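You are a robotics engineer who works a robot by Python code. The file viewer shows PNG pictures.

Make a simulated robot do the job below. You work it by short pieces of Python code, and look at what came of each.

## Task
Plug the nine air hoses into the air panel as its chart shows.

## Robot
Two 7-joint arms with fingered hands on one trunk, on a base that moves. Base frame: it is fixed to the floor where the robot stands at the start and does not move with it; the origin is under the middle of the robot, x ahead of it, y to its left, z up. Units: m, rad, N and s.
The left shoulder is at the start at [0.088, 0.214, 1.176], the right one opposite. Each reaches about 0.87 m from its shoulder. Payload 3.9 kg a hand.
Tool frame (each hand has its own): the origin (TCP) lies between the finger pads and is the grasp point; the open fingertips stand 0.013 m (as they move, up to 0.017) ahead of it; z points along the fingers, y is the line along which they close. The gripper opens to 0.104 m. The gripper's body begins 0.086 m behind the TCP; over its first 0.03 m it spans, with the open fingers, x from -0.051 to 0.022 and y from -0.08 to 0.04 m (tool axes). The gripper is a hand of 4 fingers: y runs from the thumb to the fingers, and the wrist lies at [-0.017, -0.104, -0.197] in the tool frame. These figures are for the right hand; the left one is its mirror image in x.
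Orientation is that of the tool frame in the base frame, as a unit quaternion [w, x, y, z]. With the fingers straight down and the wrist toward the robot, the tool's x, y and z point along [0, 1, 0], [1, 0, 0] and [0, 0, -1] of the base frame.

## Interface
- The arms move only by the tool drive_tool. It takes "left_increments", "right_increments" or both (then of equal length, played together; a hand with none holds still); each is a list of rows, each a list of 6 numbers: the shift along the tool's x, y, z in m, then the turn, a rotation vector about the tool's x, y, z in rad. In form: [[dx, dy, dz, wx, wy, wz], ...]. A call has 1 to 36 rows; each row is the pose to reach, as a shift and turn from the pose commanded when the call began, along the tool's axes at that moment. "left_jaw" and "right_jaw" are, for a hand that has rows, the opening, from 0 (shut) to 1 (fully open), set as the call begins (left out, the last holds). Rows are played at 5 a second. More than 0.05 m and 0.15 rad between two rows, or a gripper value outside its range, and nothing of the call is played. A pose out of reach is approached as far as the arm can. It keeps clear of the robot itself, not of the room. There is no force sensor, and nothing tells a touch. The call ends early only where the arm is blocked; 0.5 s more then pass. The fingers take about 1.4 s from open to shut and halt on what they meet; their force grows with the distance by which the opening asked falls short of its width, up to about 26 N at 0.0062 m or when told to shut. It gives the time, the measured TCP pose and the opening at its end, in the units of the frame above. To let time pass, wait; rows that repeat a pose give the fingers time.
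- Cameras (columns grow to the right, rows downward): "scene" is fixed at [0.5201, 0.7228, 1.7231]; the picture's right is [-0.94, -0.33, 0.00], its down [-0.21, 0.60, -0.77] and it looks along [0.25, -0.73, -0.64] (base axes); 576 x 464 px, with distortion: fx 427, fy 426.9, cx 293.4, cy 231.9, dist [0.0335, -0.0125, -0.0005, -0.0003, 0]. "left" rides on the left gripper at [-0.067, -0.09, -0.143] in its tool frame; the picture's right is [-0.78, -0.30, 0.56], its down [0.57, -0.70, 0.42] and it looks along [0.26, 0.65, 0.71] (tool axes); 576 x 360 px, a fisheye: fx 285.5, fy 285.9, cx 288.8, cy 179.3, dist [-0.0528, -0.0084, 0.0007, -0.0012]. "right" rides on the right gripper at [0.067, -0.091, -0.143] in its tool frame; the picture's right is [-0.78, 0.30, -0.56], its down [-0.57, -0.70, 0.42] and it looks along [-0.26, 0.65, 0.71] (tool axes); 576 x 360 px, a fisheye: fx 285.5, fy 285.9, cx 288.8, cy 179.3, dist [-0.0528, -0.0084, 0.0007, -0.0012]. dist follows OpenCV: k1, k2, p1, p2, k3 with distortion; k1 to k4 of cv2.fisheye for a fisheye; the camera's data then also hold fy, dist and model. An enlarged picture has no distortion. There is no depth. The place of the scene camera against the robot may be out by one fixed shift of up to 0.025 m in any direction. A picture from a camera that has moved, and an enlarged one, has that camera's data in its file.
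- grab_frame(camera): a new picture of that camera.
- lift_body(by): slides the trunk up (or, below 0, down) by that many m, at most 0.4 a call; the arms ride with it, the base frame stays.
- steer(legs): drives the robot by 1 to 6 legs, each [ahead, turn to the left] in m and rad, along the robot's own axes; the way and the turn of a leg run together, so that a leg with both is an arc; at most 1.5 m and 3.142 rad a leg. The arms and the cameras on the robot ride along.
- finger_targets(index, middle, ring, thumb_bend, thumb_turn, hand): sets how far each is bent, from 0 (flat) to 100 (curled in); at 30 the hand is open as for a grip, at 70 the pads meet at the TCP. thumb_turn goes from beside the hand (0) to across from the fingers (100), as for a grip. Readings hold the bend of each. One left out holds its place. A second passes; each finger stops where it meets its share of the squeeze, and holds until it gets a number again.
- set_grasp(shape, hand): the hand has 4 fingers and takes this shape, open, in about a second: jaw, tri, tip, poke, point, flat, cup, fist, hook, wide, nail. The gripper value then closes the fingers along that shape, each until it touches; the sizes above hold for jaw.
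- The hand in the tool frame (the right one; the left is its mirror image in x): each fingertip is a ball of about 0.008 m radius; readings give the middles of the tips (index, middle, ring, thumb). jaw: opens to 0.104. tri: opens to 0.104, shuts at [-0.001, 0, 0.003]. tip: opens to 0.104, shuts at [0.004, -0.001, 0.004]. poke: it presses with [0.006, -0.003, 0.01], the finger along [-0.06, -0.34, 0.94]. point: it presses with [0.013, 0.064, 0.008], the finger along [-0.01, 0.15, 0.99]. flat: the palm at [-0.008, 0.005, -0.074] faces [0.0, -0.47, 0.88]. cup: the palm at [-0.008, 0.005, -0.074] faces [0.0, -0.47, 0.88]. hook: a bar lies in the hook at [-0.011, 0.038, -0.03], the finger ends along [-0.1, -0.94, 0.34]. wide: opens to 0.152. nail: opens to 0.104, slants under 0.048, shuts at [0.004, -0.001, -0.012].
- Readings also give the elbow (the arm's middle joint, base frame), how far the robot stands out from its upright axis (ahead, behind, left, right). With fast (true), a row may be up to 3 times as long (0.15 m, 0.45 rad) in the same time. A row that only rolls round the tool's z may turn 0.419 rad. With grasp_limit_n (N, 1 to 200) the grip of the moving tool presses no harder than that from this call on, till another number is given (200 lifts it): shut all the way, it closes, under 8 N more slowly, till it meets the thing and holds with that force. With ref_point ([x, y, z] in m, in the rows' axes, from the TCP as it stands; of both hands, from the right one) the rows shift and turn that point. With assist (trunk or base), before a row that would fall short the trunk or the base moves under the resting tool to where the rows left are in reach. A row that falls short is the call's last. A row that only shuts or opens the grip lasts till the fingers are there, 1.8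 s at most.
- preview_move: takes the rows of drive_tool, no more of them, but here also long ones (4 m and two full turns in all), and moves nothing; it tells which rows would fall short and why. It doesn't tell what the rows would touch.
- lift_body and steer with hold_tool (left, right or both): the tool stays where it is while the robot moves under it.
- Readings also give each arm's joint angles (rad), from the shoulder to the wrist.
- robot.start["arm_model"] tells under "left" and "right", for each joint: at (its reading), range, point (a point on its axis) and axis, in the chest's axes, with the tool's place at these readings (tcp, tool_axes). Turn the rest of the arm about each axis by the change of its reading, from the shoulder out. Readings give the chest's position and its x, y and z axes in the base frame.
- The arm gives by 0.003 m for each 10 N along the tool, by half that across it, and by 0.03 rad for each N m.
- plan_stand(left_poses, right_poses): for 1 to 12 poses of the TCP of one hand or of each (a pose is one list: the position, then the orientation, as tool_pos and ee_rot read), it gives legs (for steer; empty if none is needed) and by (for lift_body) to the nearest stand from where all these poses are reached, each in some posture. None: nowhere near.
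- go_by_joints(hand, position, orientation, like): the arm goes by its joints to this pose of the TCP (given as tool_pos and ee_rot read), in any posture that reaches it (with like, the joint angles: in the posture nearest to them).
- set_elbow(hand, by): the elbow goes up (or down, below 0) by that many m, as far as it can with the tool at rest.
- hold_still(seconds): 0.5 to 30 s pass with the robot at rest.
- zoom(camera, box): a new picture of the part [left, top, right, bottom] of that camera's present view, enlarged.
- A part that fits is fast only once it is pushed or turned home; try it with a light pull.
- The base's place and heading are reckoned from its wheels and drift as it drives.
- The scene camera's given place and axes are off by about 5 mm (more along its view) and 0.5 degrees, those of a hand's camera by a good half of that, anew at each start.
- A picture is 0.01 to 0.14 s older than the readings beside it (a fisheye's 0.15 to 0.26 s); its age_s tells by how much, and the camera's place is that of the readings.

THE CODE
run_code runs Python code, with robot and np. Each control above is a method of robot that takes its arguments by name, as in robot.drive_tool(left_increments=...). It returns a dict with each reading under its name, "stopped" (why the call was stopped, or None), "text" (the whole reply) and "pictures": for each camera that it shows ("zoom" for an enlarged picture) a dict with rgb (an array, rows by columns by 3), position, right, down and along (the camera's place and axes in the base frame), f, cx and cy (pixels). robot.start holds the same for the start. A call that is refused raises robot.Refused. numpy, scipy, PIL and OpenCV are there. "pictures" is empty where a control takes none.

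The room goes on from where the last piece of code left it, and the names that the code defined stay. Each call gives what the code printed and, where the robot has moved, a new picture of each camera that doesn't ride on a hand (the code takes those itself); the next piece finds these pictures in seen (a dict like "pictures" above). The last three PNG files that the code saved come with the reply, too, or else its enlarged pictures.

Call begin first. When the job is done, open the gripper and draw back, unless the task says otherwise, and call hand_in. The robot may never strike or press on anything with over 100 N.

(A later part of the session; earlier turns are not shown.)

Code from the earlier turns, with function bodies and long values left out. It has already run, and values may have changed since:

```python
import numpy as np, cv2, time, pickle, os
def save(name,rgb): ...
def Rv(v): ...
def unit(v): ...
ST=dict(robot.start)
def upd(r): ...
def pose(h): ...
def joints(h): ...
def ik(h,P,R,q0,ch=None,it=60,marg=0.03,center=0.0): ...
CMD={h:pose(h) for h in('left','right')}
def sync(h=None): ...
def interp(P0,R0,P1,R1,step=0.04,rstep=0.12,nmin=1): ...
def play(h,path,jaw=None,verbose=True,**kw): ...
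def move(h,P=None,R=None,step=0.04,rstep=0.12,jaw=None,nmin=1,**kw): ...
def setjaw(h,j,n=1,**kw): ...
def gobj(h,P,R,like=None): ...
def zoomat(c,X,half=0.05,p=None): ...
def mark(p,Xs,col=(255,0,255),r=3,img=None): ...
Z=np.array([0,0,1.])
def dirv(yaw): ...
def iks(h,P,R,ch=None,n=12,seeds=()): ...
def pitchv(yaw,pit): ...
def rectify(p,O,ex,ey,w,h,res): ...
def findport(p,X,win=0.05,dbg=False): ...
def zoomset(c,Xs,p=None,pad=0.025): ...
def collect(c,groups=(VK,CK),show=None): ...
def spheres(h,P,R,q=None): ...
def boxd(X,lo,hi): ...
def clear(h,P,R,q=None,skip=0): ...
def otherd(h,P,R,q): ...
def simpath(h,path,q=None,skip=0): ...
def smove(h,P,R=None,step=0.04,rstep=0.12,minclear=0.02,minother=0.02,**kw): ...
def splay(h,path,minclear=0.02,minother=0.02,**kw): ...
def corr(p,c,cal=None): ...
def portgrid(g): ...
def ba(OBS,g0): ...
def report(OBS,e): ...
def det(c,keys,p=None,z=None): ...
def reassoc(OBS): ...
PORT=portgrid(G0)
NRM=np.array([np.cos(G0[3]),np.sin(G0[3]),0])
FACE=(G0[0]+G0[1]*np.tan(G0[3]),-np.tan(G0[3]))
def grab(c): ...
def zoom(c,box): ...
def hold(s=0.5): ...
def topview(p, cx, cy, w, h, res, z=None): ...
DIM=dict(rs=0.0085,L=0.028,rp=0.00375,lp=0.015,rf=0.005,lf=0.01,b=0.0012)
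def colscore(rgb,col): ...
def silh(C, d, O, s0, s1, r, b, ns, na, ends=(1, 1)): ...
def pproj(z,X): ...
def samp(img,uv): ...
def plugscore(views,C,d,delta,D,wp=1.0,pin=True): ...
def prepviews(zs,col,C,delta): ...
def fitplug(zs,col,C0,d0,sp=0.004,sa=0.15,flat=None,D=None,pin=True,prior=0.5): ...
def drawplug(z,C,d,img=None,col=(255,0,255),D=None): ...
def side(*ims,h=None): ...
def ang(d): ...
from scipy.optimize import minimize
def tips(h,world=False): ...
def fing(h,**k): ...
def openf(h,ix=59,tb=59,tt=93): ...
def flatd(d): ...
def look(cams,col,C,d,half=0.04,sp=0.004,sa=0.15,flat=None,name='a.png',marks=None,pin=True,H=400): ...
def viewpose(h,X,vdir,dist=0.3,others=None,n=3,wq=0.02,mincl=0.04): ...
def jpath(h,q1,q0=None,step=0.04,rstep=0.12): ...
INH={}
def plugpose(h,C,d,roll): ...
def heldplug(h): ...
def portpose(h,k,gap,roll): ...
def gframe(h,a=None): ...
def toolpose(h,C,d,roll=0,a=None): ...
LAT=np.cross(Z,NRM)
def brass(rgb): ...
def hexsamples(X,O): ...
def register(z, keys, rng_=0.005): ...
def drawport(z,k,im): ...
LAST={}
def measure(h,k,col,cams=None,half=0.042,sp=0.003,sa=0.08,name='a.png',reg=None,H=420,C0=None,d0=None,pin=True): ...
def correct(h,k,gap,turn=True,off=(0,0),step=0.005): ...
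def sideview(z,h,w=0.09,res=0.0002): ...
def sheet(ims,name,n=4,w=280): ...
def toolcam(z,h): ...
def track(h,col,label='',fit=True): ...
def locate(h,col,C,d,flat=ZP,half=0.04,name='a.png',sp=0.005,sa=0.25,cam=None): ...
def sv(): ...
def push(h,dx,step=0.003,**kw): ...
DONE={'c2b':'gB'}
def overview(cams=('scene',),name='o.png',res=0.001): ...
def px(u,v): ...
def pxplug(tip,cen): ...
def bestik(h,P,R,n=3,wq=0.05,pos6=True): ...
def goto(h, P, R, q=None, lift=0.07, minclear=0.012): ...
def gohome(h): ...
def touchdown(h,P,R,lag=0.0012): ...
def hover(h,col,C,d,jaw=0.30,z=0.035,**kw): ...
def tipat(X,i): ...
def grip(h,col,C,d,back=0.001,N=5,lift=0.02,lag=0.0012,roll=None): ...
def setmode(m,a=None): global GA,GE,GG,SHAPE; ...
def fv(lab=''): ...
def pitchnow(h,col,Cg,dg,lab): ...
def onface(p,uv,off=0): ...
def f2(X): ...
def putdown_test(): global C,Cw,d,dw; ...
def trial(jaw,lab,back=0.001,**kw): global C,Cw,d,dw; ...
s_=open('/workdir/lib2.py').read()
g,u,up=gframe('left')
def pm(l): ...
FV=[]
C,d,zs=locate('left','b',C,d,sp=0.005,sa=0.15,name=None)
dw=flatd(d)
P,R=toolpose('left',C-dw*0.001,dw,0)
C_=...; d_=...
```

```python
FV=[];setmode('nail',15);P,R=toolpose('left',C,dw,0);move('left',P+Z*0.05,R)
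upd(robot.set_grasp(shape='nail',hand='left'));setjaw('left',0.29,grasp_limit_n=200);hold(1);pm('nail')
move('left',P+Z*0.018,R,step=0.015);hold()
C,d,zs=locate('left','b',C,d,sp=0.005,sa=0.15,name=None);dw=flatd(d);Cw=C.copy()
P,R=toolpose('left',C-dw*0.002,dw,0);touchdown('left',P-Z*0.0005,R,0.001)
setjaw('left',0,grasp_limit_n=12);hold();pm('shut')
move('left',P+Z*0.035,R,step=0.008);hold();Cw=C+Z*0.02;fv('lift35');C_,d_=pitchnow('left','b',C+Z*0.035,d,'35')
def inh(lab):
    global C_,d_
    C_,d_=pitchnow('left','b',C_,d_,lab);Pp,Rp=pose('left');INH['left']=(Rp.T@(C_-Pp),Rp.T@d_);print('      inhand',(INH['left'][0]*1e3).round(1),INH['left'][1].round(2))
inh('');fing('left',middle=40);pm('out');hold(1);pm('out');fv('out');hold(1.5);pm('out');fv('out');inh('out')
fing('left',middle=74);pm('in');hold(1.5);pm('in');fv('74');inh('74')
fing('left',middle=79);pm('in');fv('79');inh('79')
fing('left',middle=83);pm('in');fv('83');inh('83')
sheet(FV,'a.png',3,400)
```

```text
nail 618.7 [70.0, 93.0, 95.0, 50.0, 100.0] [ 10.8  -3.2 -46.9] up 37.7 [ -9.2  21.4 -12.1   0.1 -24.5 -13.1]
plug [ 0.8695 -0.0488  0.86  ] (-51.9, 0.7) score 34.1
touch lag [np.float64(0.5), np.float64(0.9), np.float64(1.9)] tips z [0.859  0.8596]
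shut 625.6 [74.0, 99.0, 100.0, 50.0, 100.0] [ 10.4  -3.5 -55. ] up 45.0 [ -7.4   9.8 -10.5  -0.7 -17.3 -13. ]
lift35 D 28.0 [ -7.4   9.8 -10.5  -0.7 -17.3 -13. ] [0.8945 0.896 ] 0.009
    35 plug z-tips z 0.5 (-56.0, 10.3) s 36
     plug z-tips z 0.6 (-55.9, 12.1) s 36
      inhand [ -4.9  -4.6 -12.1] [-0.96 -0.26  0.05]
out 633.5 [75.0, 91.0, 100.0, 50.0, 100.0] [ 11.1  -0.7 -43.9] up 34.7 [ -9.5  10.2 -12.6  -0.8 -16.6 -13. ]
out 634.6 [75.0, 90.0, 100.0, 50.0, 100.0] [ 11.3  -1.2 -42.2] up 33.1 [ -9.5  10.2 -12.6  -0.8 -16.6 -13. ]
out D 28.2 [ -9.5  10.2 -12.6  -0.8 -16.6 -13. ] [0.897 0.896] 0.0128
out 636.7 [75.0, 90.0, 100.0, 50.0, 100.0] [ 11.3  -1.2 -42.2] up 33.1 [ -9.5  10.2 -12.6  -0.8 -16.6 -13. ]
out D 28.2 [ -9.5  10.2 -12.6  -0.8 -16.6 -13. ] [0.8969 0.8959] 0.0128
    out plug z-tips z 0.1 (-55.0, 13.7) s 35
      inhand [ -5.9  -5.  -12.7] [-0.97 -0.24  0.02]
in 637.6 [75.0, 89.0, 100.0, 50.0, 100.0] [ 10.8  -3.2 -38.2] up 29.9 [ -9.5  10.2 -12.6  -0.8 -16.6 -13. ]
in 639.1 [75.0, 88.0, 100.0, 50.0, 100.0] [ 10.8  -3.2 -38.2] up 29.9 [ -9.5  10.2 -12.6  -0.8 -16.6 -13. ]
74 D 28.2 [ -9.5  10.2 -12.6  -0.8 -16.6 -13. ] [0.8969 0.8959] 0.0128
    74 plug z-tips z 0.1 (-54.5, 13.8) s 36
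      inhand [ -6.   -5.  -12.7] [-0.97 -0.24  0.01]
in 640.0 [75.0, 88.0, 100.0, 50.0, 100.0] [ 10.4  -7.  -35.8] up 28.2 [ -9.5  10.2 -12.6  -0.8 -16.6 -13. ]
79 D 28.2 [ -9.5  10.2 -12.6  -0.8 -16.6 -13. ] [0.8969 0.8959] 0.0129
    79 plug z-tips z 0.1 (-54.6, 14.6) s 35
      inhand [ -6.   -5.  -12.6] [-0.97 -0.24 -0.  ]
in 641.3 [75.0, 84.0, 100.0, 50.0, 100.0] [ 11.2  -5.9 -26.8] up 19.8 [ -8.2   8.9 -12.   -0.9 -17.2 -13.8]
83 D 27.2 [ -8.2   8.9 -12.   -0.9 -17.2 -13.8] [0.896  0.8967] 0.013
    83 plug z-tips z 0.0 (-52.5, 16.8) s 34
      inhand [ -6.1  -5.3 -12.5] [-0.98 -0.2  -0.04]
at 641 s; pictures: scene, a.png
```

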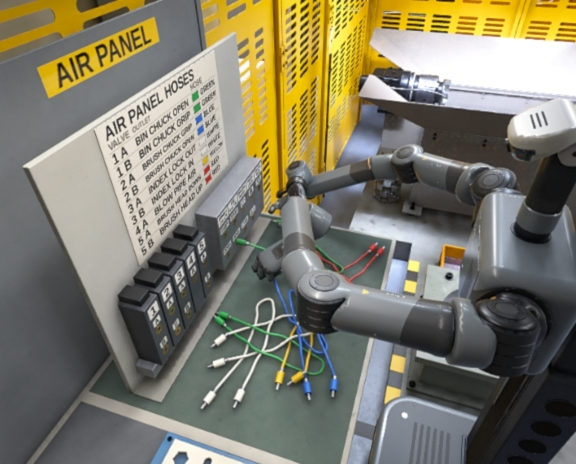

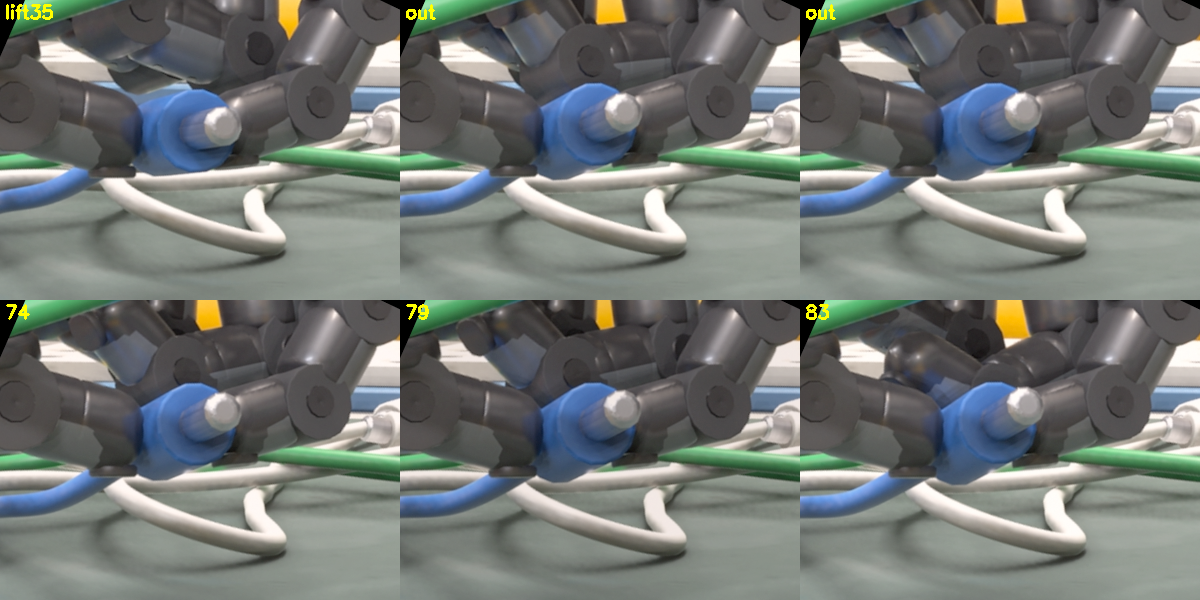

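```python
fing('left',middle=100);hold(1)
move('left',P+Z*0.001,R,step=0.008);setjaw('left',0.27);move('left',P+Z*0.02,R)
FV=[];setmode('nail',24);P,R=toolpose('left',C,dw,0);move('left',P+Z*0.018,R);hold()
C,d,zs=locate('left','b',C,d,sp=0.005,sa=0.15,name=None);dw=flatd(d);Cw=C-dw*0.01
P,R=toolpose('left',C-dw*0.0195,dw,0);move('left',P+Z*0.015,R);touchdown('left',P-Z*0.0005,R,0.001);fv('open')
setjaw('left',0,grasp_limit_n=12);hold();pm('shut');fv('shut');C_,d_=C,d;inh('shut')
move('left',P+Z*0.02,R,step=0.008);hold(1);fv('20');C_=C_+Z*0.02;inh('20')
move('left',P+Z*0.04,R,step=0.008);hold(3);Cw=Cw+Z*0.02;fv('40');C_=C_+Z*0.02;inh('40')
fing('left',thumb_turn=92);hold(1);pm('tt92');fv('tt92');inh('tt92');hold(4);pm('h');fv('hold');inh('h')
sheet(FV,'a.png',3,400);save('b.png',drawplug(*(lambda z:(z,C_,d_))(zoomat('left',C_,0.045))))
```

```text
plug [ 0.8663 -0.0494  0.86  ] (-54.5, 1.2) score 32.2
touch lag [np.float64(0.4), np.float64(0.1), np.float64(1.8)] tips z [0.8598 0.8589]
open D 43.6 [ -8.9  19.8 -12.2  -1.  -23.1 -12. ] [0.8598 0.8589] 0.0278
shut 655.1 [76.0, 100.0, 100.0, 50.0, 100.0] [ 10.4  -3.5 -55.4] up 45.4 [ -7.5   3.9 -13.1  -0.4 -14.9 -14.2]
shut D 20.1 [ -7.5   3.9 -13.1  -0.4 -14.9 -14.2] [0.8607 0.8599] 0.0027
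    shut plug z-tips z -2.3 (-62.8, 1.9) s 33
      inhand [-21.5 -11.9  -3.2] [-0.88 -0.32  0.36]
20 D 21.5 [ -8.4   4.8 -10.7   0.8 -14.6 -11.7] [0.879  0.8773] 0.0005
    20 plug z-tips z -2.4 (-67.1, -0.2) s 37
      inhand [-19.3 -13.3  -1.3] [-0.83 -0.39  0.39]
40 D 21.9 [ -8.4   4.8 -10.7   1.6 -14.6 -12.2] [0.8983 0.8968] 0.0
    40 plug z-tips z -1.9 (-74.7, 7.3) s 37
      inhand [-18.3 -11.8  -2.5] [-0.82 -0.51  0.25]
tt92 663.2 [76.0, 100.0, 100.0, 50.0, 99.0] [ 10.9  -2.1 -56.8] up 46.3 [ -8.4   4.8 -10.7  -4.7 -14.5 -12. ]
tt92 D 19.7 [ -8.4   4.8 -10.7  -4.7 -14.5 -12. ] [0.8983 0.8991] 0.0053
    tt92 plug z-tips z 0.3 (-46.6, 7.4) s 42
      inhand [-23.4  -5.3  -4.3] [-0.96 -0.05  0.28]
h 667.2 [76.0, 100.0, 100.0, 50.0, 99.0] [ 10.9  -2.1 -56.8] up 46.3 [ -8.4   4.8 -10.7  -4.7 -14.5 -12. ]
hold D 19.7 [ -8.4   4.8 -10.7  -4.7 -14.5 -12. ] [0.8983 0.8991] 0.0053
    h plug z-tips z 0.3 (-46.5, 7.3) s 42
      inhand [-23.4  -5.4  -4.3] [-0.96 -0.05  0.28]
at 667 s; pictures: scene, a.png, b.png
```

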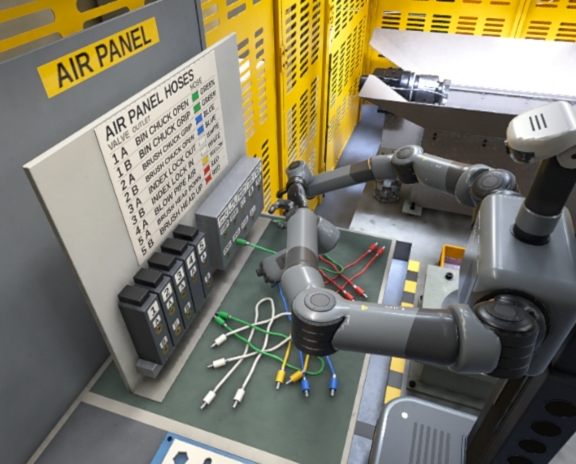

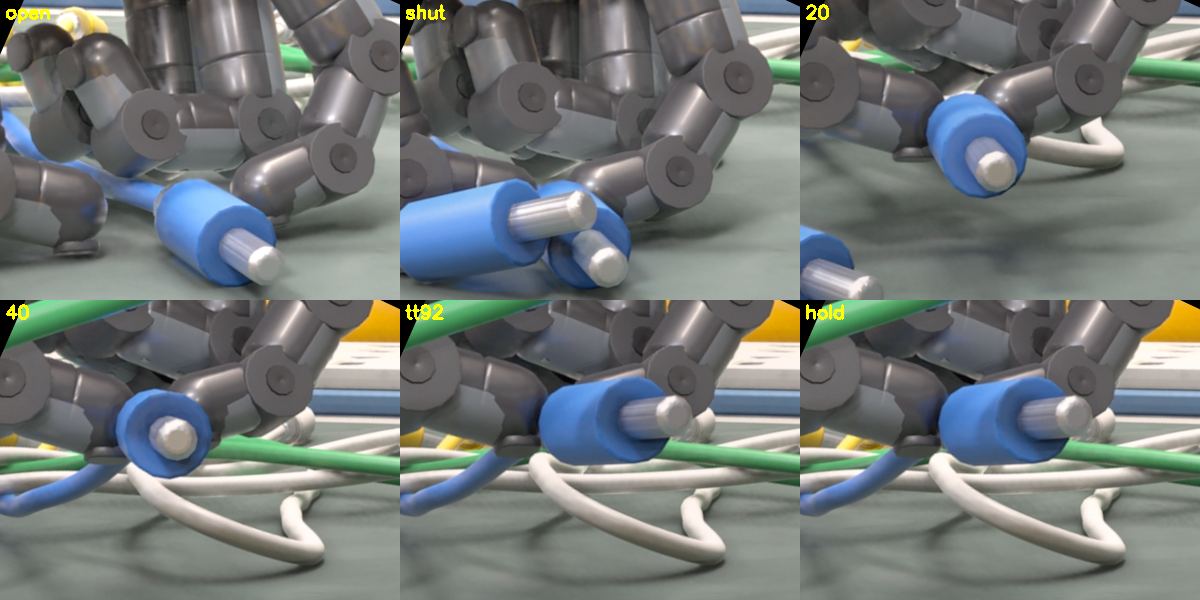

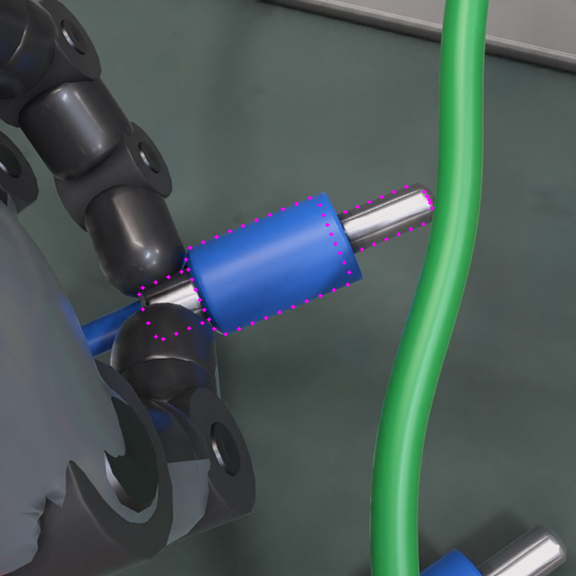

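```python
s_=open('/workdir/lib10.py').read()
s_=s_.replace("20*max(0,ZT+0.07-W[:,2].min()),","20*max(0,ZT+0.07-W[:,2].min()),20*max(0,0.01-(boxd(W[:,:3],ARCH[0],ARCH[1])-W[:,3]).min()),")
s_="ARCH=((0.76,-0.24,0.8),(1.1,0.34,0.955))\n"+s_
open('/workdir/lib10.py','w').write(s_);exec(s_)
s_=open('/workdir/lib5.py').read()
s_=s_.replace("boxd(Xs,(0,-0.29,0.8),(0.2,0.35,1.10)),boxd(Xs,(0.07,-0.36,0.8),(0.3,0.42,1.5))","np.minimum(boxd(Xs,(0,-0.28,0.91),(0.2,0.33,1.10)),boxd(Xs,(0.005,0.075,0.91),(0.2,0.33,1.12))),boxd(Xs,(0.058,-0.36,0.8),(0.3,0.42,1.5))").replace("ZT=0.838","ZT=0.851").replace("FACE=(0.982,-0.028)","FACE=(%r,%r)"%(float(FACE[0]),float(FACE[1])))
s_=s_.replace("    S=HS.copy()\n","    S=HS.copy()\n    if ST[h+'_fingertips'][0][2]<-0.006: S[[0,1,2,7]]=[[0.008,0.012,-0.012,0.008],[0.003,-0.018,-0.012,0.008],[0.01,0.036,-0.017,0.009],[0.003,-0.042,-0.018,0.009]]\n").replace("[0.07,-0.098,-0.151,0.024]","[0.070,-0.099,-0.152,0.02]")
open('/workdir/lib5.py','w').write(s_);exec(s_)
h='left';k='c1b'
Pi,Ri=portpose(h,k,0.015,27);qi,e=ik(h,Pi,Ri,joints(h),center=0.2);print(qi,e,[clear(h,*portpose(h,k,g_,27),qi) for g_ in (0.015,-0.008,-0.017)])
Pv,Rv_,qv=viewpose('right',PORT[k],[-0.42,-0.8,0.42],0.32,others=spheres(h,Pi,Ri,qi))
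print(splay('right',jpath('right',qv),minother=0.015))
Pm,Rm=plugpose(h,PORT[k]-NRM*0.085-Z*0.035,pitchv(-15,8),15)
print(smove(h,Pm,Rm,step=0.012,rstep=0.07,minclear=0.015,minother=0.01),smove(h,Pi,Ri,step=0.012,rstep=0.07,minclear=0.005,minother=0.01));hold();pm('at port')
measure(h,k,'b',half=0.05,sp=0.004,sa=0.15);
```

```text
[ 1.6691  0.5665 -1.5276  1.1048 -1.5681  1.4446 -0.4754] 1.61090687756218e-05 [(0.027030507102120464, (2, 12)), (0.01255313613744195, (2, 12)), (0.009949944592998746, (2, 12))]
view right cost 0.000 dir [-0.42 -0.8   0.42] dist 0.32 q [ 1.09  1.41 -1.15  1.74 -0.53  1.11 -0.37] P [ 0.796 -0.096  1.045]
NOT MOVED {'err': np.float64(0.0), 'marg': 0.46, 'clear': (0.047, (2, 12)), 'other': -0.009, 'jump': 0.14, 'q': array([ 1.22,  1.45, -1.32,  1.76, -0.45,  1.08, -0.43])}
False
True True
at port 671.9 [76.0, 100.0, 100.0, 50.0, 98.0] [ 10.9  -2.1 -56.8] up 46.3 [ -8.4   4.8 -10.7  -5.6 -16.  -12.6]
 reg left [-1.1  1.2 -0.2] q 0.46; reg right [ 5.2 -0.7  5. ] q 0.21;
 tip gap 16.7 left -5.2 up 3.5 | yaw -3.4 pitch 12.0 | score 30 | inhand [-21.6  -7.   -1.6] [-0.97 -0.2   0.12] w 0.0051
at 672 s; pictures: scene, a.png
```

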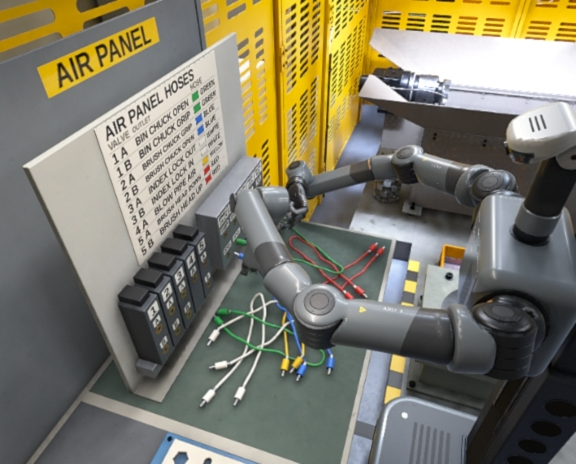

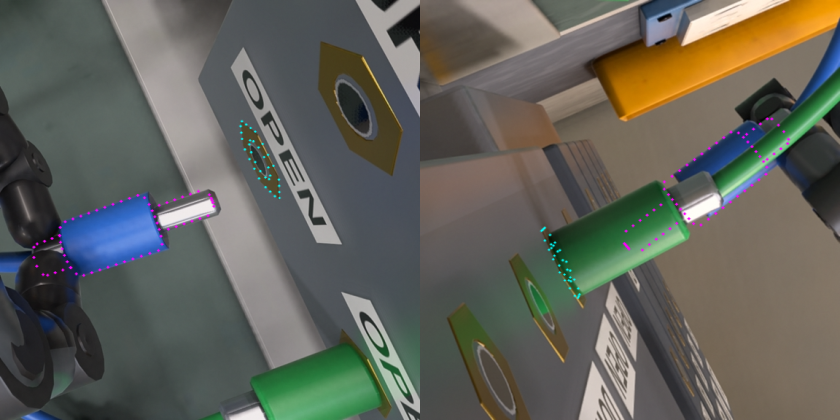

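```python
Pv,Rv_,qv=viewpose('right',PORT[k],[-0.42,-0.8,0.42],0.32)
print(splay('right',jpath('right',qv),minother=0.015));hold()
measure(h,k,'b',half=0.05,sp=0.004,sa=0.15);
zs_=zoom('scene',[190,215,400,425]);save('b.png',zs_['rgb'])
```

```text
view right cost 0.000 dir [-0.42 -0.8   0.42] dist 0.32 q [ 1.1   1.34 -1.1   1.65 -0.59  1.29 -0.13] P [ 0.788 -0.1    1.042]
True
 reg left [-0.9  1.4 -0.2] q 0.46; reg right [0.3 1.8 3.7] q 0.50;
 tip gap 14.4 left -5.2 up 4.6 | yaw -3.2 pitch 8.8 | score 32 | inhand [-24.   -8.7  -3.4] [-0.97 -0.17  0.17] w 0.0051
at 675 s; pictures: scene, a.png, b.png
```

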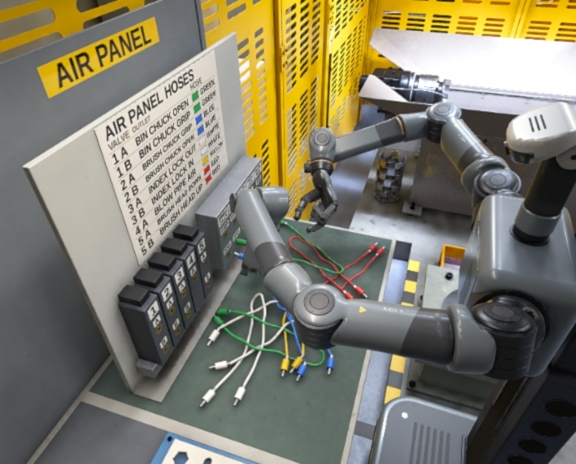

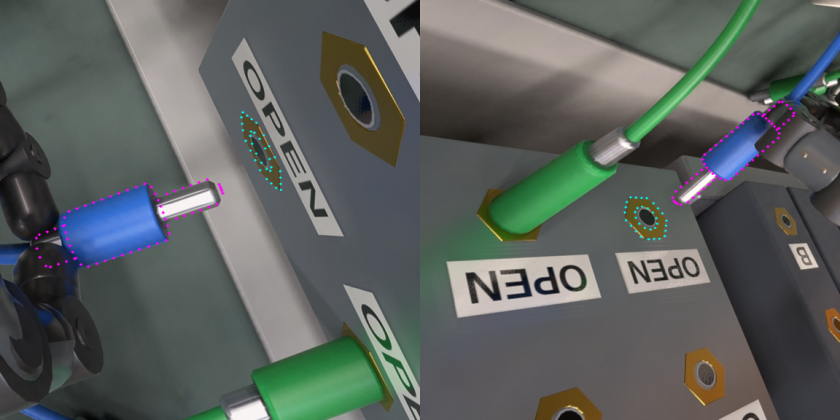

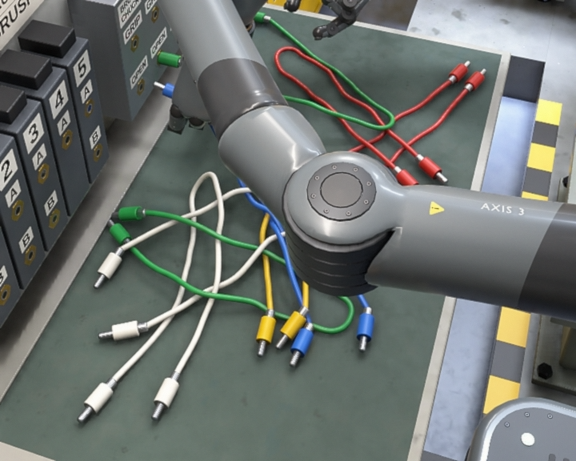

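```python
s_=open('/workdir/lib8.py').read()
old=s_[s_.index("        if not on: continue\n"):s_.index("        for ph in np.arccos")]
new=old+"""        v=C+d*s-O;v/=np.linalg.norm(v,axis=1)[:,None]
        w=np.cross(d,v);w/=np.linalg.norm(w,axis=1)[:,None];m=np.cross(w,d)
        dp=d-v*(d*v).sum(1)[:,None];m=m*np.where((m*dp).sum(1)>=0,1,-1)[:,None]
"""
s_=s_.replace(old,new);open('/workdir/lib8.py','w').write(s_);exec(s_)
zs=LAST['zs'];C_,d_=LAST['C'],LAST['d']
keys=['rs','L','lp']
for z in zs:
    D=dict(DIM);Cc,dd=C_,d_
    for it in range(3):
        Cc,dd,s=fitplug([z],'b',Cc,dd,0.002,0.05,D=D);views=prepviews([z],'b',Cc,0.0003)
        def f(x):
            D2=dict(D);D2['L'],D2['lp']=x[:2]/1000;return -plugscore(views,(Cc+dd*x[2]/1000)[None],dd[None],0.0003,D2).sum()
        x0=np.array([D['L']*1e3,D['lp']*1e3,0]);r=minimize(f,x0,method='Nelder-Mead',options=dict(initial_simplex=x0+np.vstack([np.zeros(3),-0.7*np.eye(3)])));D['L'],D['lp']=r.x[:2]/1000;Cc=Cc+dd*r.x[2]/1000
    print(r.x,r.fun,Cc,ang(dd))
Cc,dd,s=fitplug(zs,'b',C_,d_,0.002,0.05);print(Cc,ang(dd),s)
save('a.png',side(*[drawport(z,k,drawplug(z,Cc,dd)) for z in zs],h=576))
```

```text
[25.1341 16.1202 -0.0167] -47.37629014253616 [ 0.9258 -0.0169  0.9506] (-3.1, 7.4)
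[24.3568 14.6519  0.0484] -39.50682175159454 [ 0.9279 -0.0174  0.9492] (-4.5, 10.3)
[ 0.9277 -0.017   0.949 ] (-2.9, 9.3) 33.60199776291847
at 675 s; pictures: a.png
```

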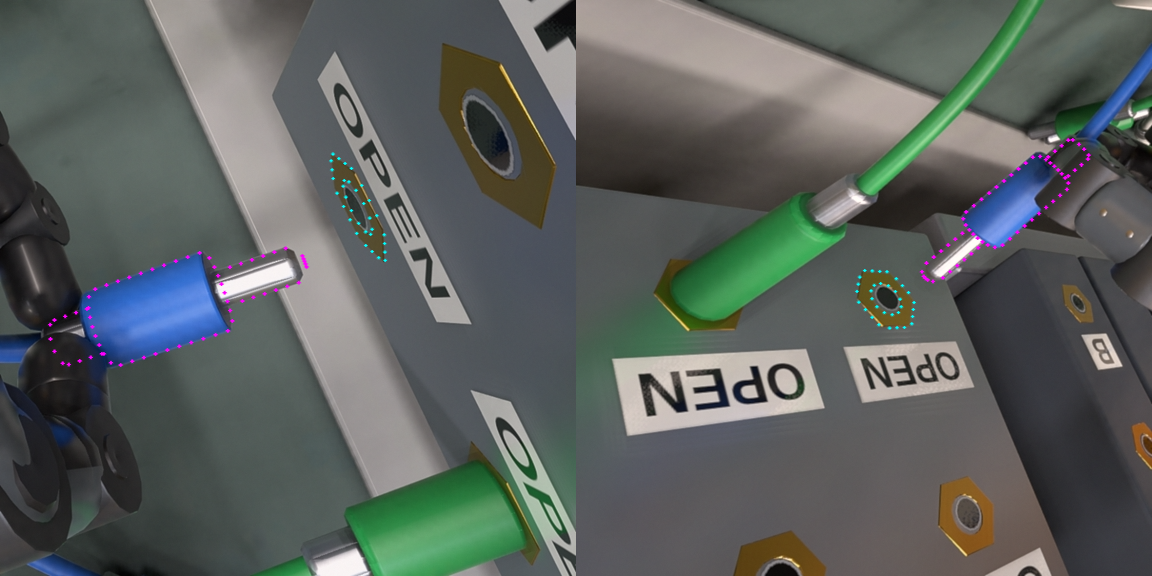

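```python
s_=open('/workdir/lib8.py').read().replace("D['rp'],0.0024,9,6","D['rp'],0.0018,9,6").replace("D['rp'],0.0024,6,5","D['rp'],0.0018,6,5").replace("lp=0.017","lp=0.0157")
open('/workdir/lib8.py','w').write(s_);exec(s_);TIP=0.0282
fing(h,thumb_turn=89);pm('tt')
measure(h,k,'b',half=0.05,cams=['left','right','scene'],name=None,sp=0.004,sa=0.15)
correct(h,k,0.015);hold();print(clear(h,*pose(h),joints(h)))
measure(h,k,'b',half=0.045,cams=['left','right','scene'],H=380);
```

```text
tt 675.8 [75.0, 100.0, 100.0, 50.0, 94.0] [ 10.9  -2.1 -56.8] up 46.3 [ -7.5   5.  -10.1 -10.  -13.9 -11.9]
 reg left [-1.1  1.3 -0.2] q 0.46; reg right [0.1 1.9 3.7] q 0.50; reg scene [-0.5 -0.4  0.1] q 0.47;
 tip gap 13.7 left 5.9 up 7.0 | yaw 8.4 pitch 13.1 | score 35 | inhand [-28.4  -5.3  -5.4] [-1.   -0.04  0.  ] w 0.0051
(-0.00016747275596305441, (2, 12))
 reg left [1.9 4.3 0.3] q 0.08; reg right [0.1 1.9 3.7] q 0.52; reg scene [-0.5 -0.4  0.1] q 0.46;
 tip gap 13.0 left 3.7 up 6.0 | yaw 7.5 pitch 7.5 | score 20 | inhand [-28.8  -7.  -10. ] [-0.99  0.02 -0.17] w 0.0055
at 679 s; pictures: scene, a.png
```

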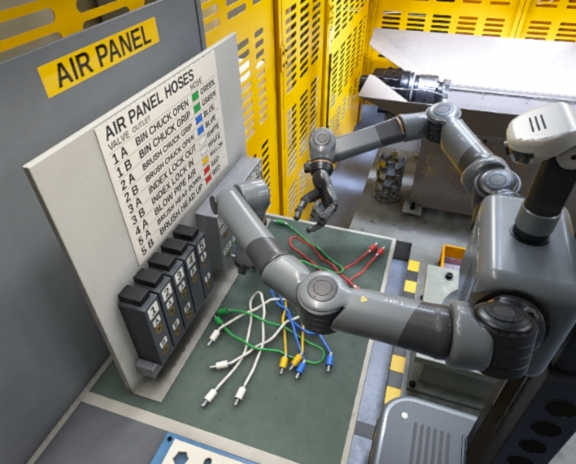

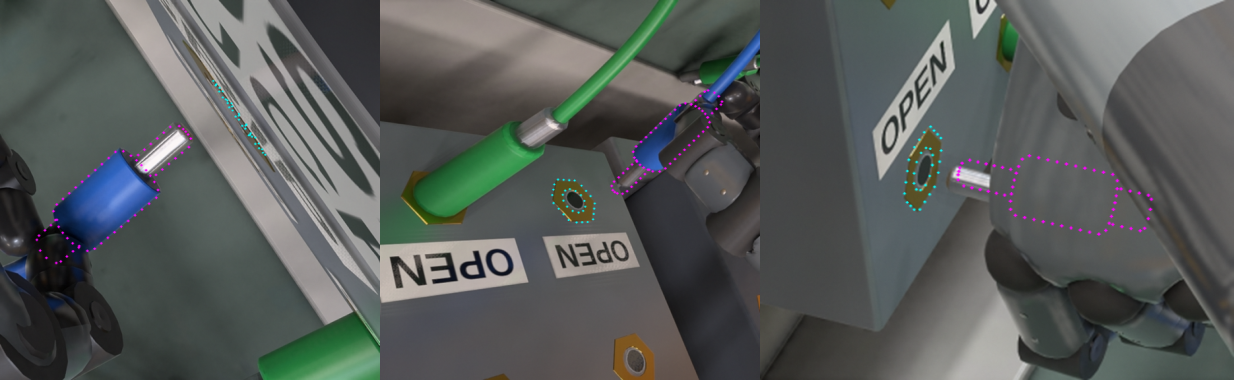

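```python
move(h,Pi-NRM*0.005,Ri,step=0.01,rstep=0.05);hold();print(clear(h,*pose(h),joints(h)))
INH[h]=(np.array([-0.026,-0.006,-0.006]),unit([-1,-0.03,0.0]))
measure(h,k,'b',half=0.05,cams=['left','right','scene'],H=340,sp=0.004,sa=0.15)
save('b.png',np.vstack([grab('right')['rgb'],grab('left')['rgb']]))
```

```text
(0.02903278491087592, (2, 12))
 reg left [-1.4  1.5 -0.3] q 0.50; reg right [0.1 1.9 3.8] q 0.50; reg scene [-0.5 -0.4  0.1] q 0.47;
 tip gap 13.5 left 17.3 up 2.7 | yaw 20.4 pitch 8.6 | score 39 | inhand [-33.9   1.6  -6.2] [-0.98  0.18 -0.03] w 0.0047
at 681 s; pictures: scene, a.png, b.png
```

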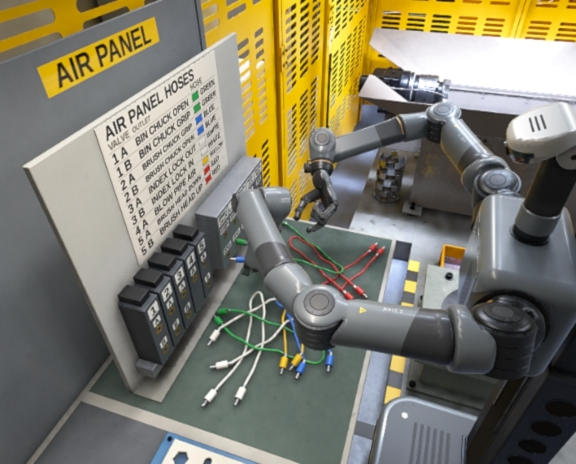

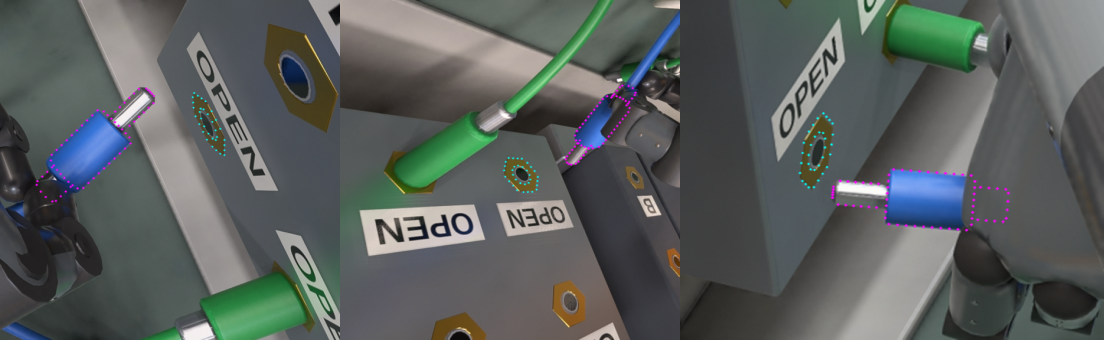

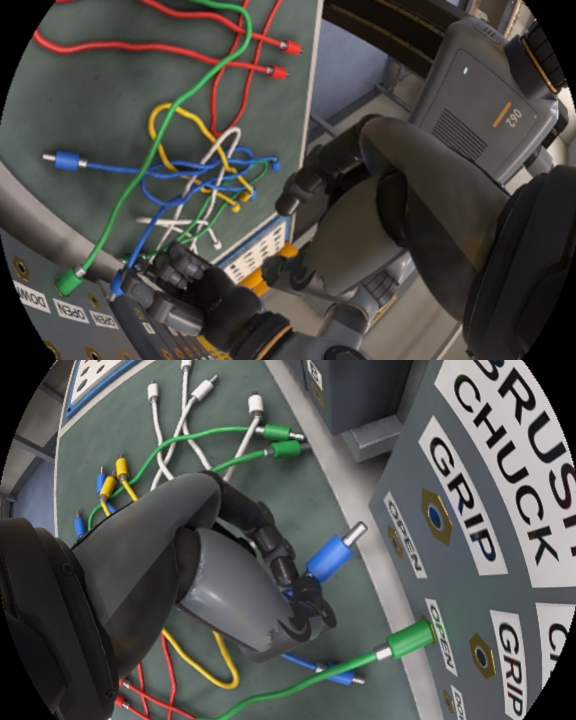

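```python
src=r'''
def correct2(h,k,gap,fyaw=1.0,dpitch=0.0,off=(0,0),step=0.006,mincl=0.004):
    # take out the yaw, lower the nose by dpitch degrees, put the tip before the hole
    C,d=LAST['C'],LAST['d'];P0,R0=LAST['cmd'];yaw=np.arctan2(d@LAT,d@NRM)
    Rc=Rv(LAT*np.radians(dpitch))@Rv(-Z*yaw*fyaw)
    Td=PORT[k]-NRM*gap+LAT*off[0]+Z*off[1];T=C+d*TIP;P,R=Td+Rc@(P0-T),Rc@R0
    cl=clear(h,P,R,joints(h));clf=clear(h,P+NRM*(gap+0.016),R,joints(h));print(' clear %.3f'%cl[0],cl[1],'home %.3f'%clf[0],clf[1])
    if cl[0]<mincl: print('NOT MOVED');return False
    return move(h,P,R,step=step,rstep=0.05)
'''
open('/workdir/lib19.py','w').write(src);exec(src)
correct2(h,k,0.012);hold()
measure(h,k,'b',half=0.045,cams=['left','right','scene'],H=380,sp=0.004,sa=0.15);pm('')
```

```text
clear 0.033 (2, 12) home 0.012 (2, 12)
 reg left [0.1 0.7 0.1] q 0.52; reg right [0.1 1.9 3.7] q 0.52; reg scene [-0.5 -0.5  0.1] q 0.47;
 tip gap 11.4 left 0.5 up -7.7 | yaw 0.2 pitch 0.7 | score 33 | inhand [-33.5   2.   -3.4] [-0.96  0.25  0.09] w 0.005
 684.0 [76.0, 100.0, 100.0, 52.0, 87.0] [ 10.9  -2.1 -56.8] up 46.3 [ -7.8   3.4 -10.8 -18.5 -12.8 -11.7]
at 685 s; pictures: scene, a.png
```

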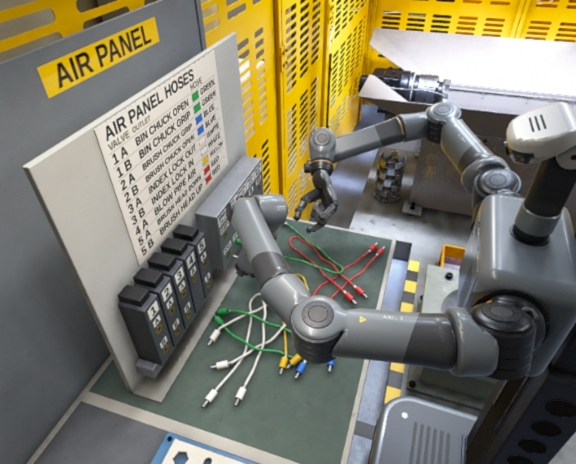

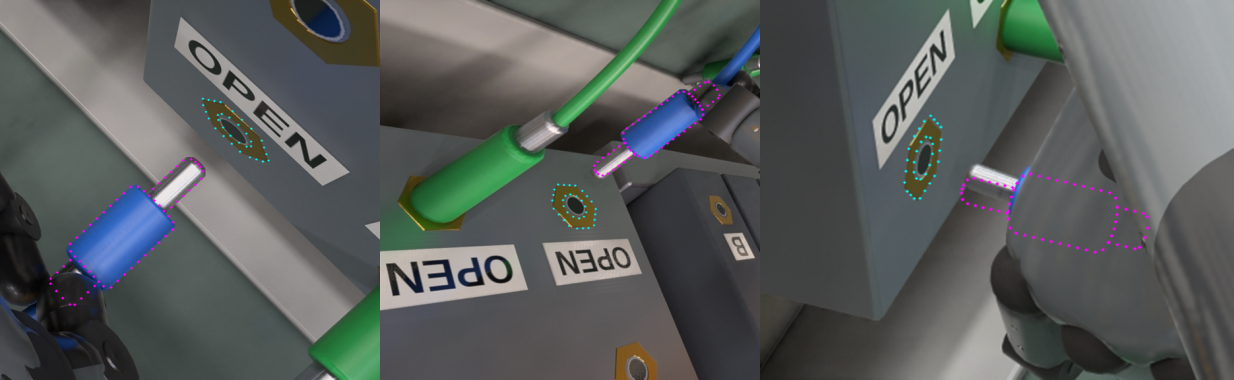

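```python
hold(1);pm('');measure(h,k,'b',half=0.045,cams=['left','right','scene'],H=380,sp=0.004,sa=0.15);hold(1);pm('')
```

```text
685.6 [76.0, 100.0, 100.0, 52.0, 88.0] [ 10.9  -2.1 -56.8] up 46.3 [ -7.8   3.4 -10.8 -17.3 -12.5 -12.3]
 reg left [-0.   0.7  0. ] q 0.52; reg right [0.1 1.9 3.8] q 0.52; reg scene [-0.5 -0.5  0.1] q 0.47;
 tip gap 11.5 left -3.2 up -5.6 | yaw -4.0 pitch 3.8 | score 35 | inhand [-33.8   0.6  -3. ] [-0.98  0.16  0.08] w 0.0044
 686.6 [76.0, 100.0, 100.0, 52.0, 88.0] [ 10.9  -2.1 -56.8] up 46.3 [ -7.8   3.4 -10.8 -17.3 -12.5 -12.3]
at 687 s; pictures: scene, a.png
```

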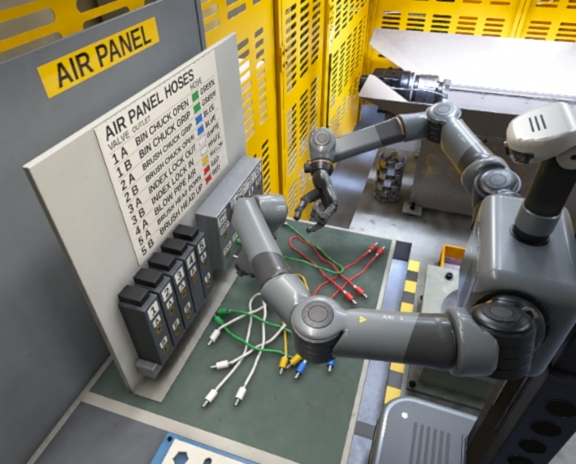

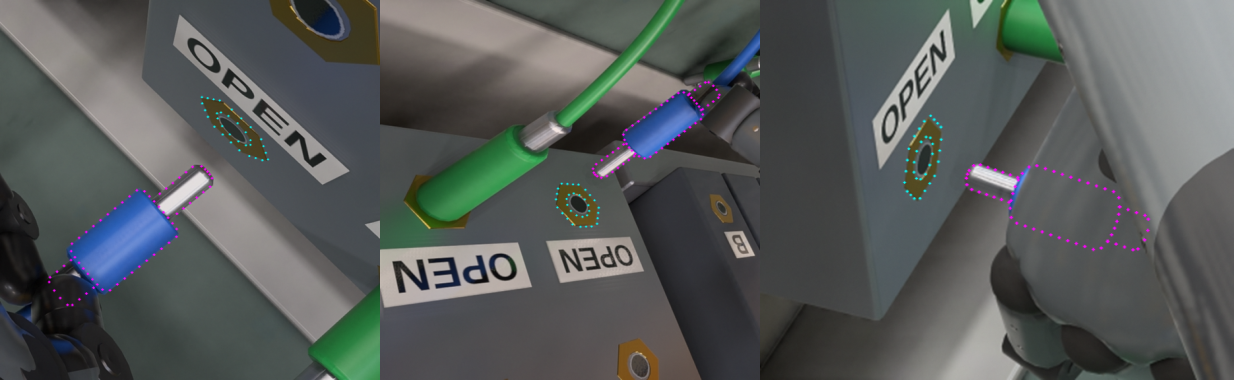

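```python
correct2(h,k,0.003,fyaw=0.0);hold(1)
measure(h,k,'b',half=0.04,cams=['left','right','scene'],H=380);pm('')
```

```text
clear 0.030 (2, 12) home 0.016 (2, 3)
 reg left [-1.4  1.1 -0.3] q 0.48; reg right [0.  1.9 3.7] q 0.45; reg scene [-0.5 -0.4  0.1] q 0.42;
 tip gap 3.6 left -1.6 up 0.7 | yaw -4.9 pitch 3.1 | score 33 | inhand [-33.8  -0.   -2.7] [-0.98  0.15  0.1 ] w 0.0044
 688.4 [76.0, 100.0, 100.0, 52.0, 88.0] [ 10.9  -2.1 -56.8] up 46.3 [ -7.8   3.4 -10.8 -17.3 -12.5 -12.3]
at 688 s; pictures: scene, a.png
```

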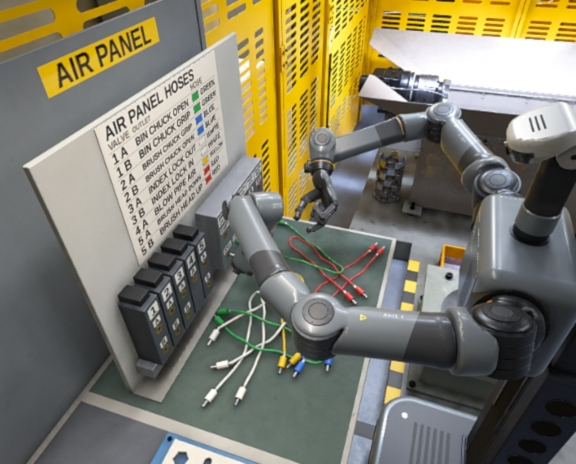

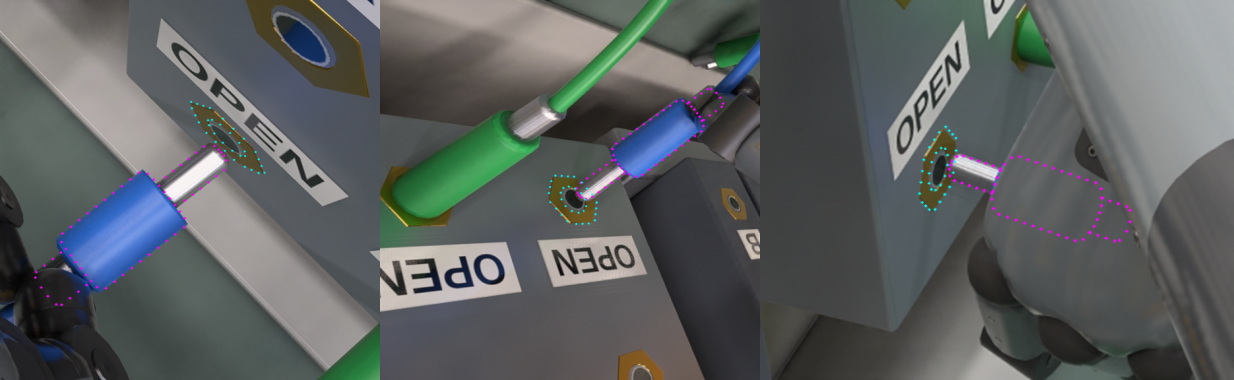

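```python
src=r'''
def enter(h,k,depth=0.006,first=0.0025):
    C,d=LAST['C'],LAST['d'];P0,R0=LAST['cmd'];T=C+d*TIP;ell=np.linalg.norm(T-tips(h,True).mean(0));gap=-(T-PORT[k])@NRM
    P1=P0+(PORT[k]-NRM*max(min(gap,0.003),0.001)-T);P2=P0+(PORT[k]+NRM*first-T);P3=P0+(PORT[k]+NRM*(depth-ell))-(T-d*ell)
    move(h,P1,R0,step=0.004,nmin=2)
    play(h,interp(P1,R0,P2,R0,0.002)+[(P2,R0)]+interp(P2,R0,P3,R0,0.002));hold()
    e=pose(h)[0]-CMD[h][0];print('entered; lag %.1f lat %.1f up %.1f'%(-e@NRM*1e3,e@LAT*1e3,e[2]*1e3),(tips(h).ravel()*1e3).round(1))
def seat(h,k,col,cams=None,name='a.png',guess=0.006,H=340,reg=None,half=0.035):
    cams=cams or [h,'left' if h=='right' else 'right'];zs=[]
    for c in cams:
        z=zoomat(c,PORT[k]-NRM*0.015,half if c!='scene' else 0.045);old=[o for o in LAST.get('zs',[]) if o.get('cam')==c and LAST.get('k')==k]
        z2,sh,q=register(z,reg or [k],0.002 if not old else 0.005)
        if old and (q<0.2 or np.linalg.norm(sh-old[0]['shift'])>0.002): z2=dict(z);z2['position']=z['position']-old[0]['shift']
        zs.append(z2)
    C,d,s=fitplug(zs,col,PORT[k]-NRM*(TIP-guess),NRM,[0.005,0.0012,0.0012],0.08,pin=False);T=C+d*TIP-PORT[k]
    print(' depth %.1f of 15.7 | left %.1f up %.1f | yaw %.1f pitch %.1f | score %.0f'%(T@NRM*1e3,T@LAT*1e3,T[2]*1e3,np.degrees(np.arcsin(d@LAT)),np.degrees(np.arcsin(d[2])),s))
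    if name: save(name,side(*[drawplug(z,C,d) for z in zs],h=H))
    return float(T@NRM),C,d,s
def push(h,dx,step=0.003,w=0.5,**kw):
    P,R=CMD[h];ok=move(h,P+NRM*dx,R,step=step,**kw);hold(w);e=pose(h)[0]-CMD[h][0]
    print('push',dx,'lag %.1f lat %.1f up %.1f'%(-e@NRM*1e3,e@LAT*1e3,e[2]*1e3),(tips(h).ravel()*1e3).round(1));return float(-e@NRM)
'''
open('/workdir/lib20.py','w').write(src);exec(src)
s_=open('/workdir/lib13.py').read().replace("z,sh,q=register(z,reg or [k]);zs.append(z);","z,sh,q=register(z,reg or [k]);z['cam']=c;z['shift']=sh;zs.append(z);");open('/workdir/lib13.py','w').write(s_);_L=dict(LAST);exec(s_);LAST.update(_L)
for z,c,sh in zip(LAST['zs'],['left','right','scene'],[(-1.4,1.1,-0.3),(0,1.9,3.7),(-0.5,-0.4,0.1)]): z['cam']=c;z['shift']=np.array(sh)/1000
enter(h,k);seat(h,k,'b',['left','right','scene']);
```

```text
entered; lag 0.8 lat -0.9 up -1.4 [ -7.8   3.4 -10.8 -14.5 -12.9 -11.8]
 depth 6.7 of 15.7 | left -0.1 up 0.8 | yaw -0.1 pitch 3.6 | score 23
at 692 s; pictures: scene, a.png
```

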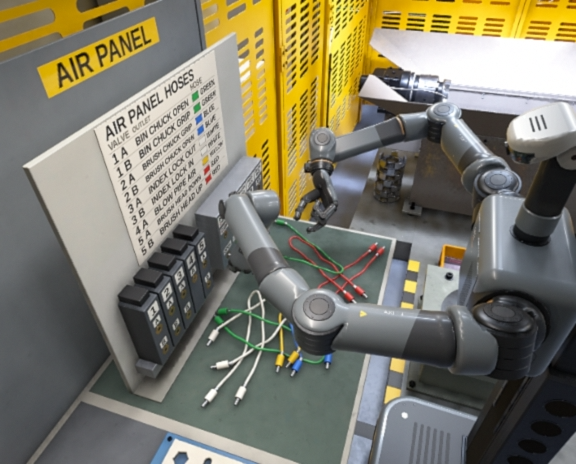

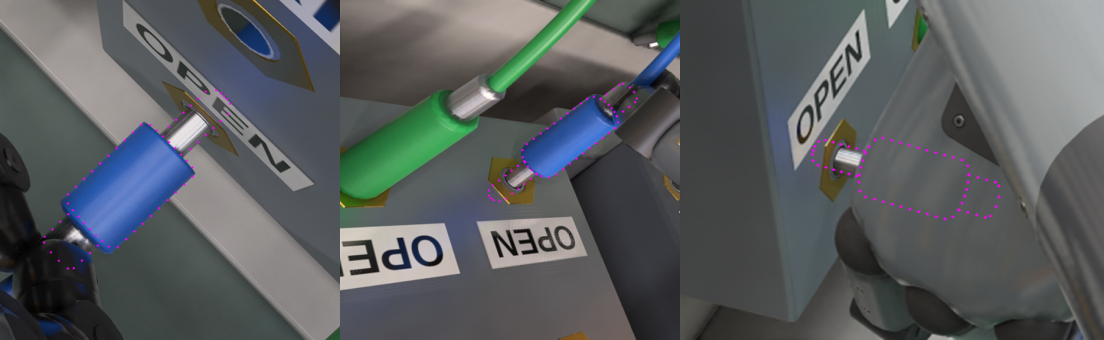

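```python
move(h,CMD[h][0]+Z*0.002)
dep=0.0067
for i in range(3):
    lag=push(h,0.005);dep,C_,d_,s=seat(h,k,'b',['left','right'],guess=dep+0.002,name='a.png');print(clear(h,*pose(h),joints(h)))
    if dep>0.015 or lag>0.006 or s<12: break
```

```text
push 0.005 lag 2.7 lat 0.4 up -1.5 [ -7.8   3.4 -10.8 -14.5 -12.9 -11.8]
 depth 9.8 of 15.7 | left -0.1 up 0.8 | yaw -0.5 pitch 1.2 | score 34
(0.02264470072555951, (2, 12))
push 0.005 lag 3.7 lat -0.1 up -1.1 [ -8.2   3.3 -11.3 -17.9 -13.4 -12.1]
 depth 14.2 of 15.7 | left -0.2 up 0.7 | yaw 0.3 pitch -0.7 | score 33
(0.019174970707456898, (2, 3))
push 0.005 lag 6.5 lat -0.7 up -2.6 [ -7.    3.8 -10.7 -13.1 -13.1 -11.8]
 depth 17.4 of 15.7 | left 0.1 up -0.6 | yaw 0.5 pitch -0.3 | score 34
(0.016995502626076422, (2, 3))
at 697 s; pictures: scene, a.png
```

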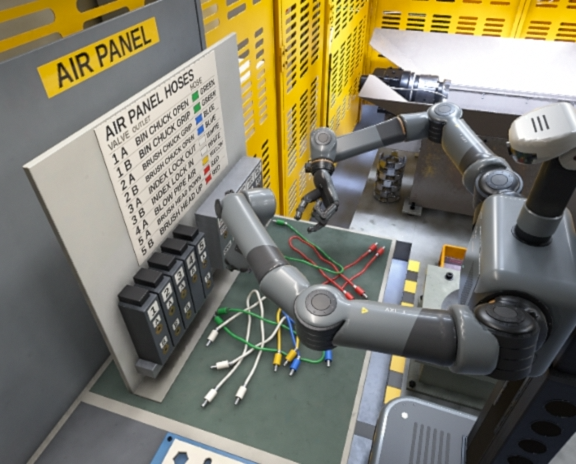

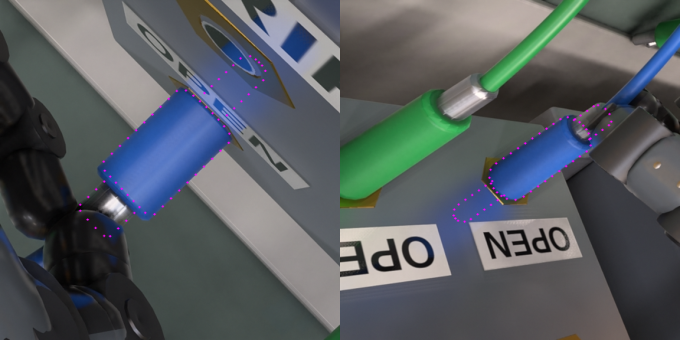

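```python
src=r'''
def release(h,k,col,lag,cams=None,reg=None):
    push(h,-lag-0.003);P,R=CMD[h];dep=seat(h,k,col,cams,name=None,guess=0.0157,reg=reg)[0];move(h,P+NRM*0.002,R)
    setjaw(h,0.2);P,R=CMD[h];up=-R[:,2];up=unit(up-NRM*(up@NRM))
    A_=P-NRM*0.008+up*0.018;play(h,interp(P,R,A_,R,0.007)+interp(A_,R,A_-NRM*0.05+up*0.02+Z*0.03,R,0.02));hold()
    return seat(h,k,col,[c for c in (cams or ['left','right']) ],name='s.png',guess=0.0157,reg=reg)
'''
open('/workdir/lib21.py','w').write(src);exec(src)
release(h,k,'b',lag);DONE['c1b']='bB'
move(h,CMD[h][0]+[-0.05,0.05,0.05],step=0.02)
gohome('right');gohome('left');hold();overview()
```

```text
push -0.009515526638381724 lag -1.9 lat -1.9 up 0.3 [ -8.1   6.3 -10.7 -14.4 -11.4 -12.5]
 depth 17.1 of 15.7 | left 0.3 up -0.2 | yaw -0.4 pitch 2.4 | score 33
 depth 16.5 of 15.7 | left 0.0 up 0.3 | yaw 0.1 pitch 1.4 | score 37
at 712 s; pictures: scene, s.png, o.png
```

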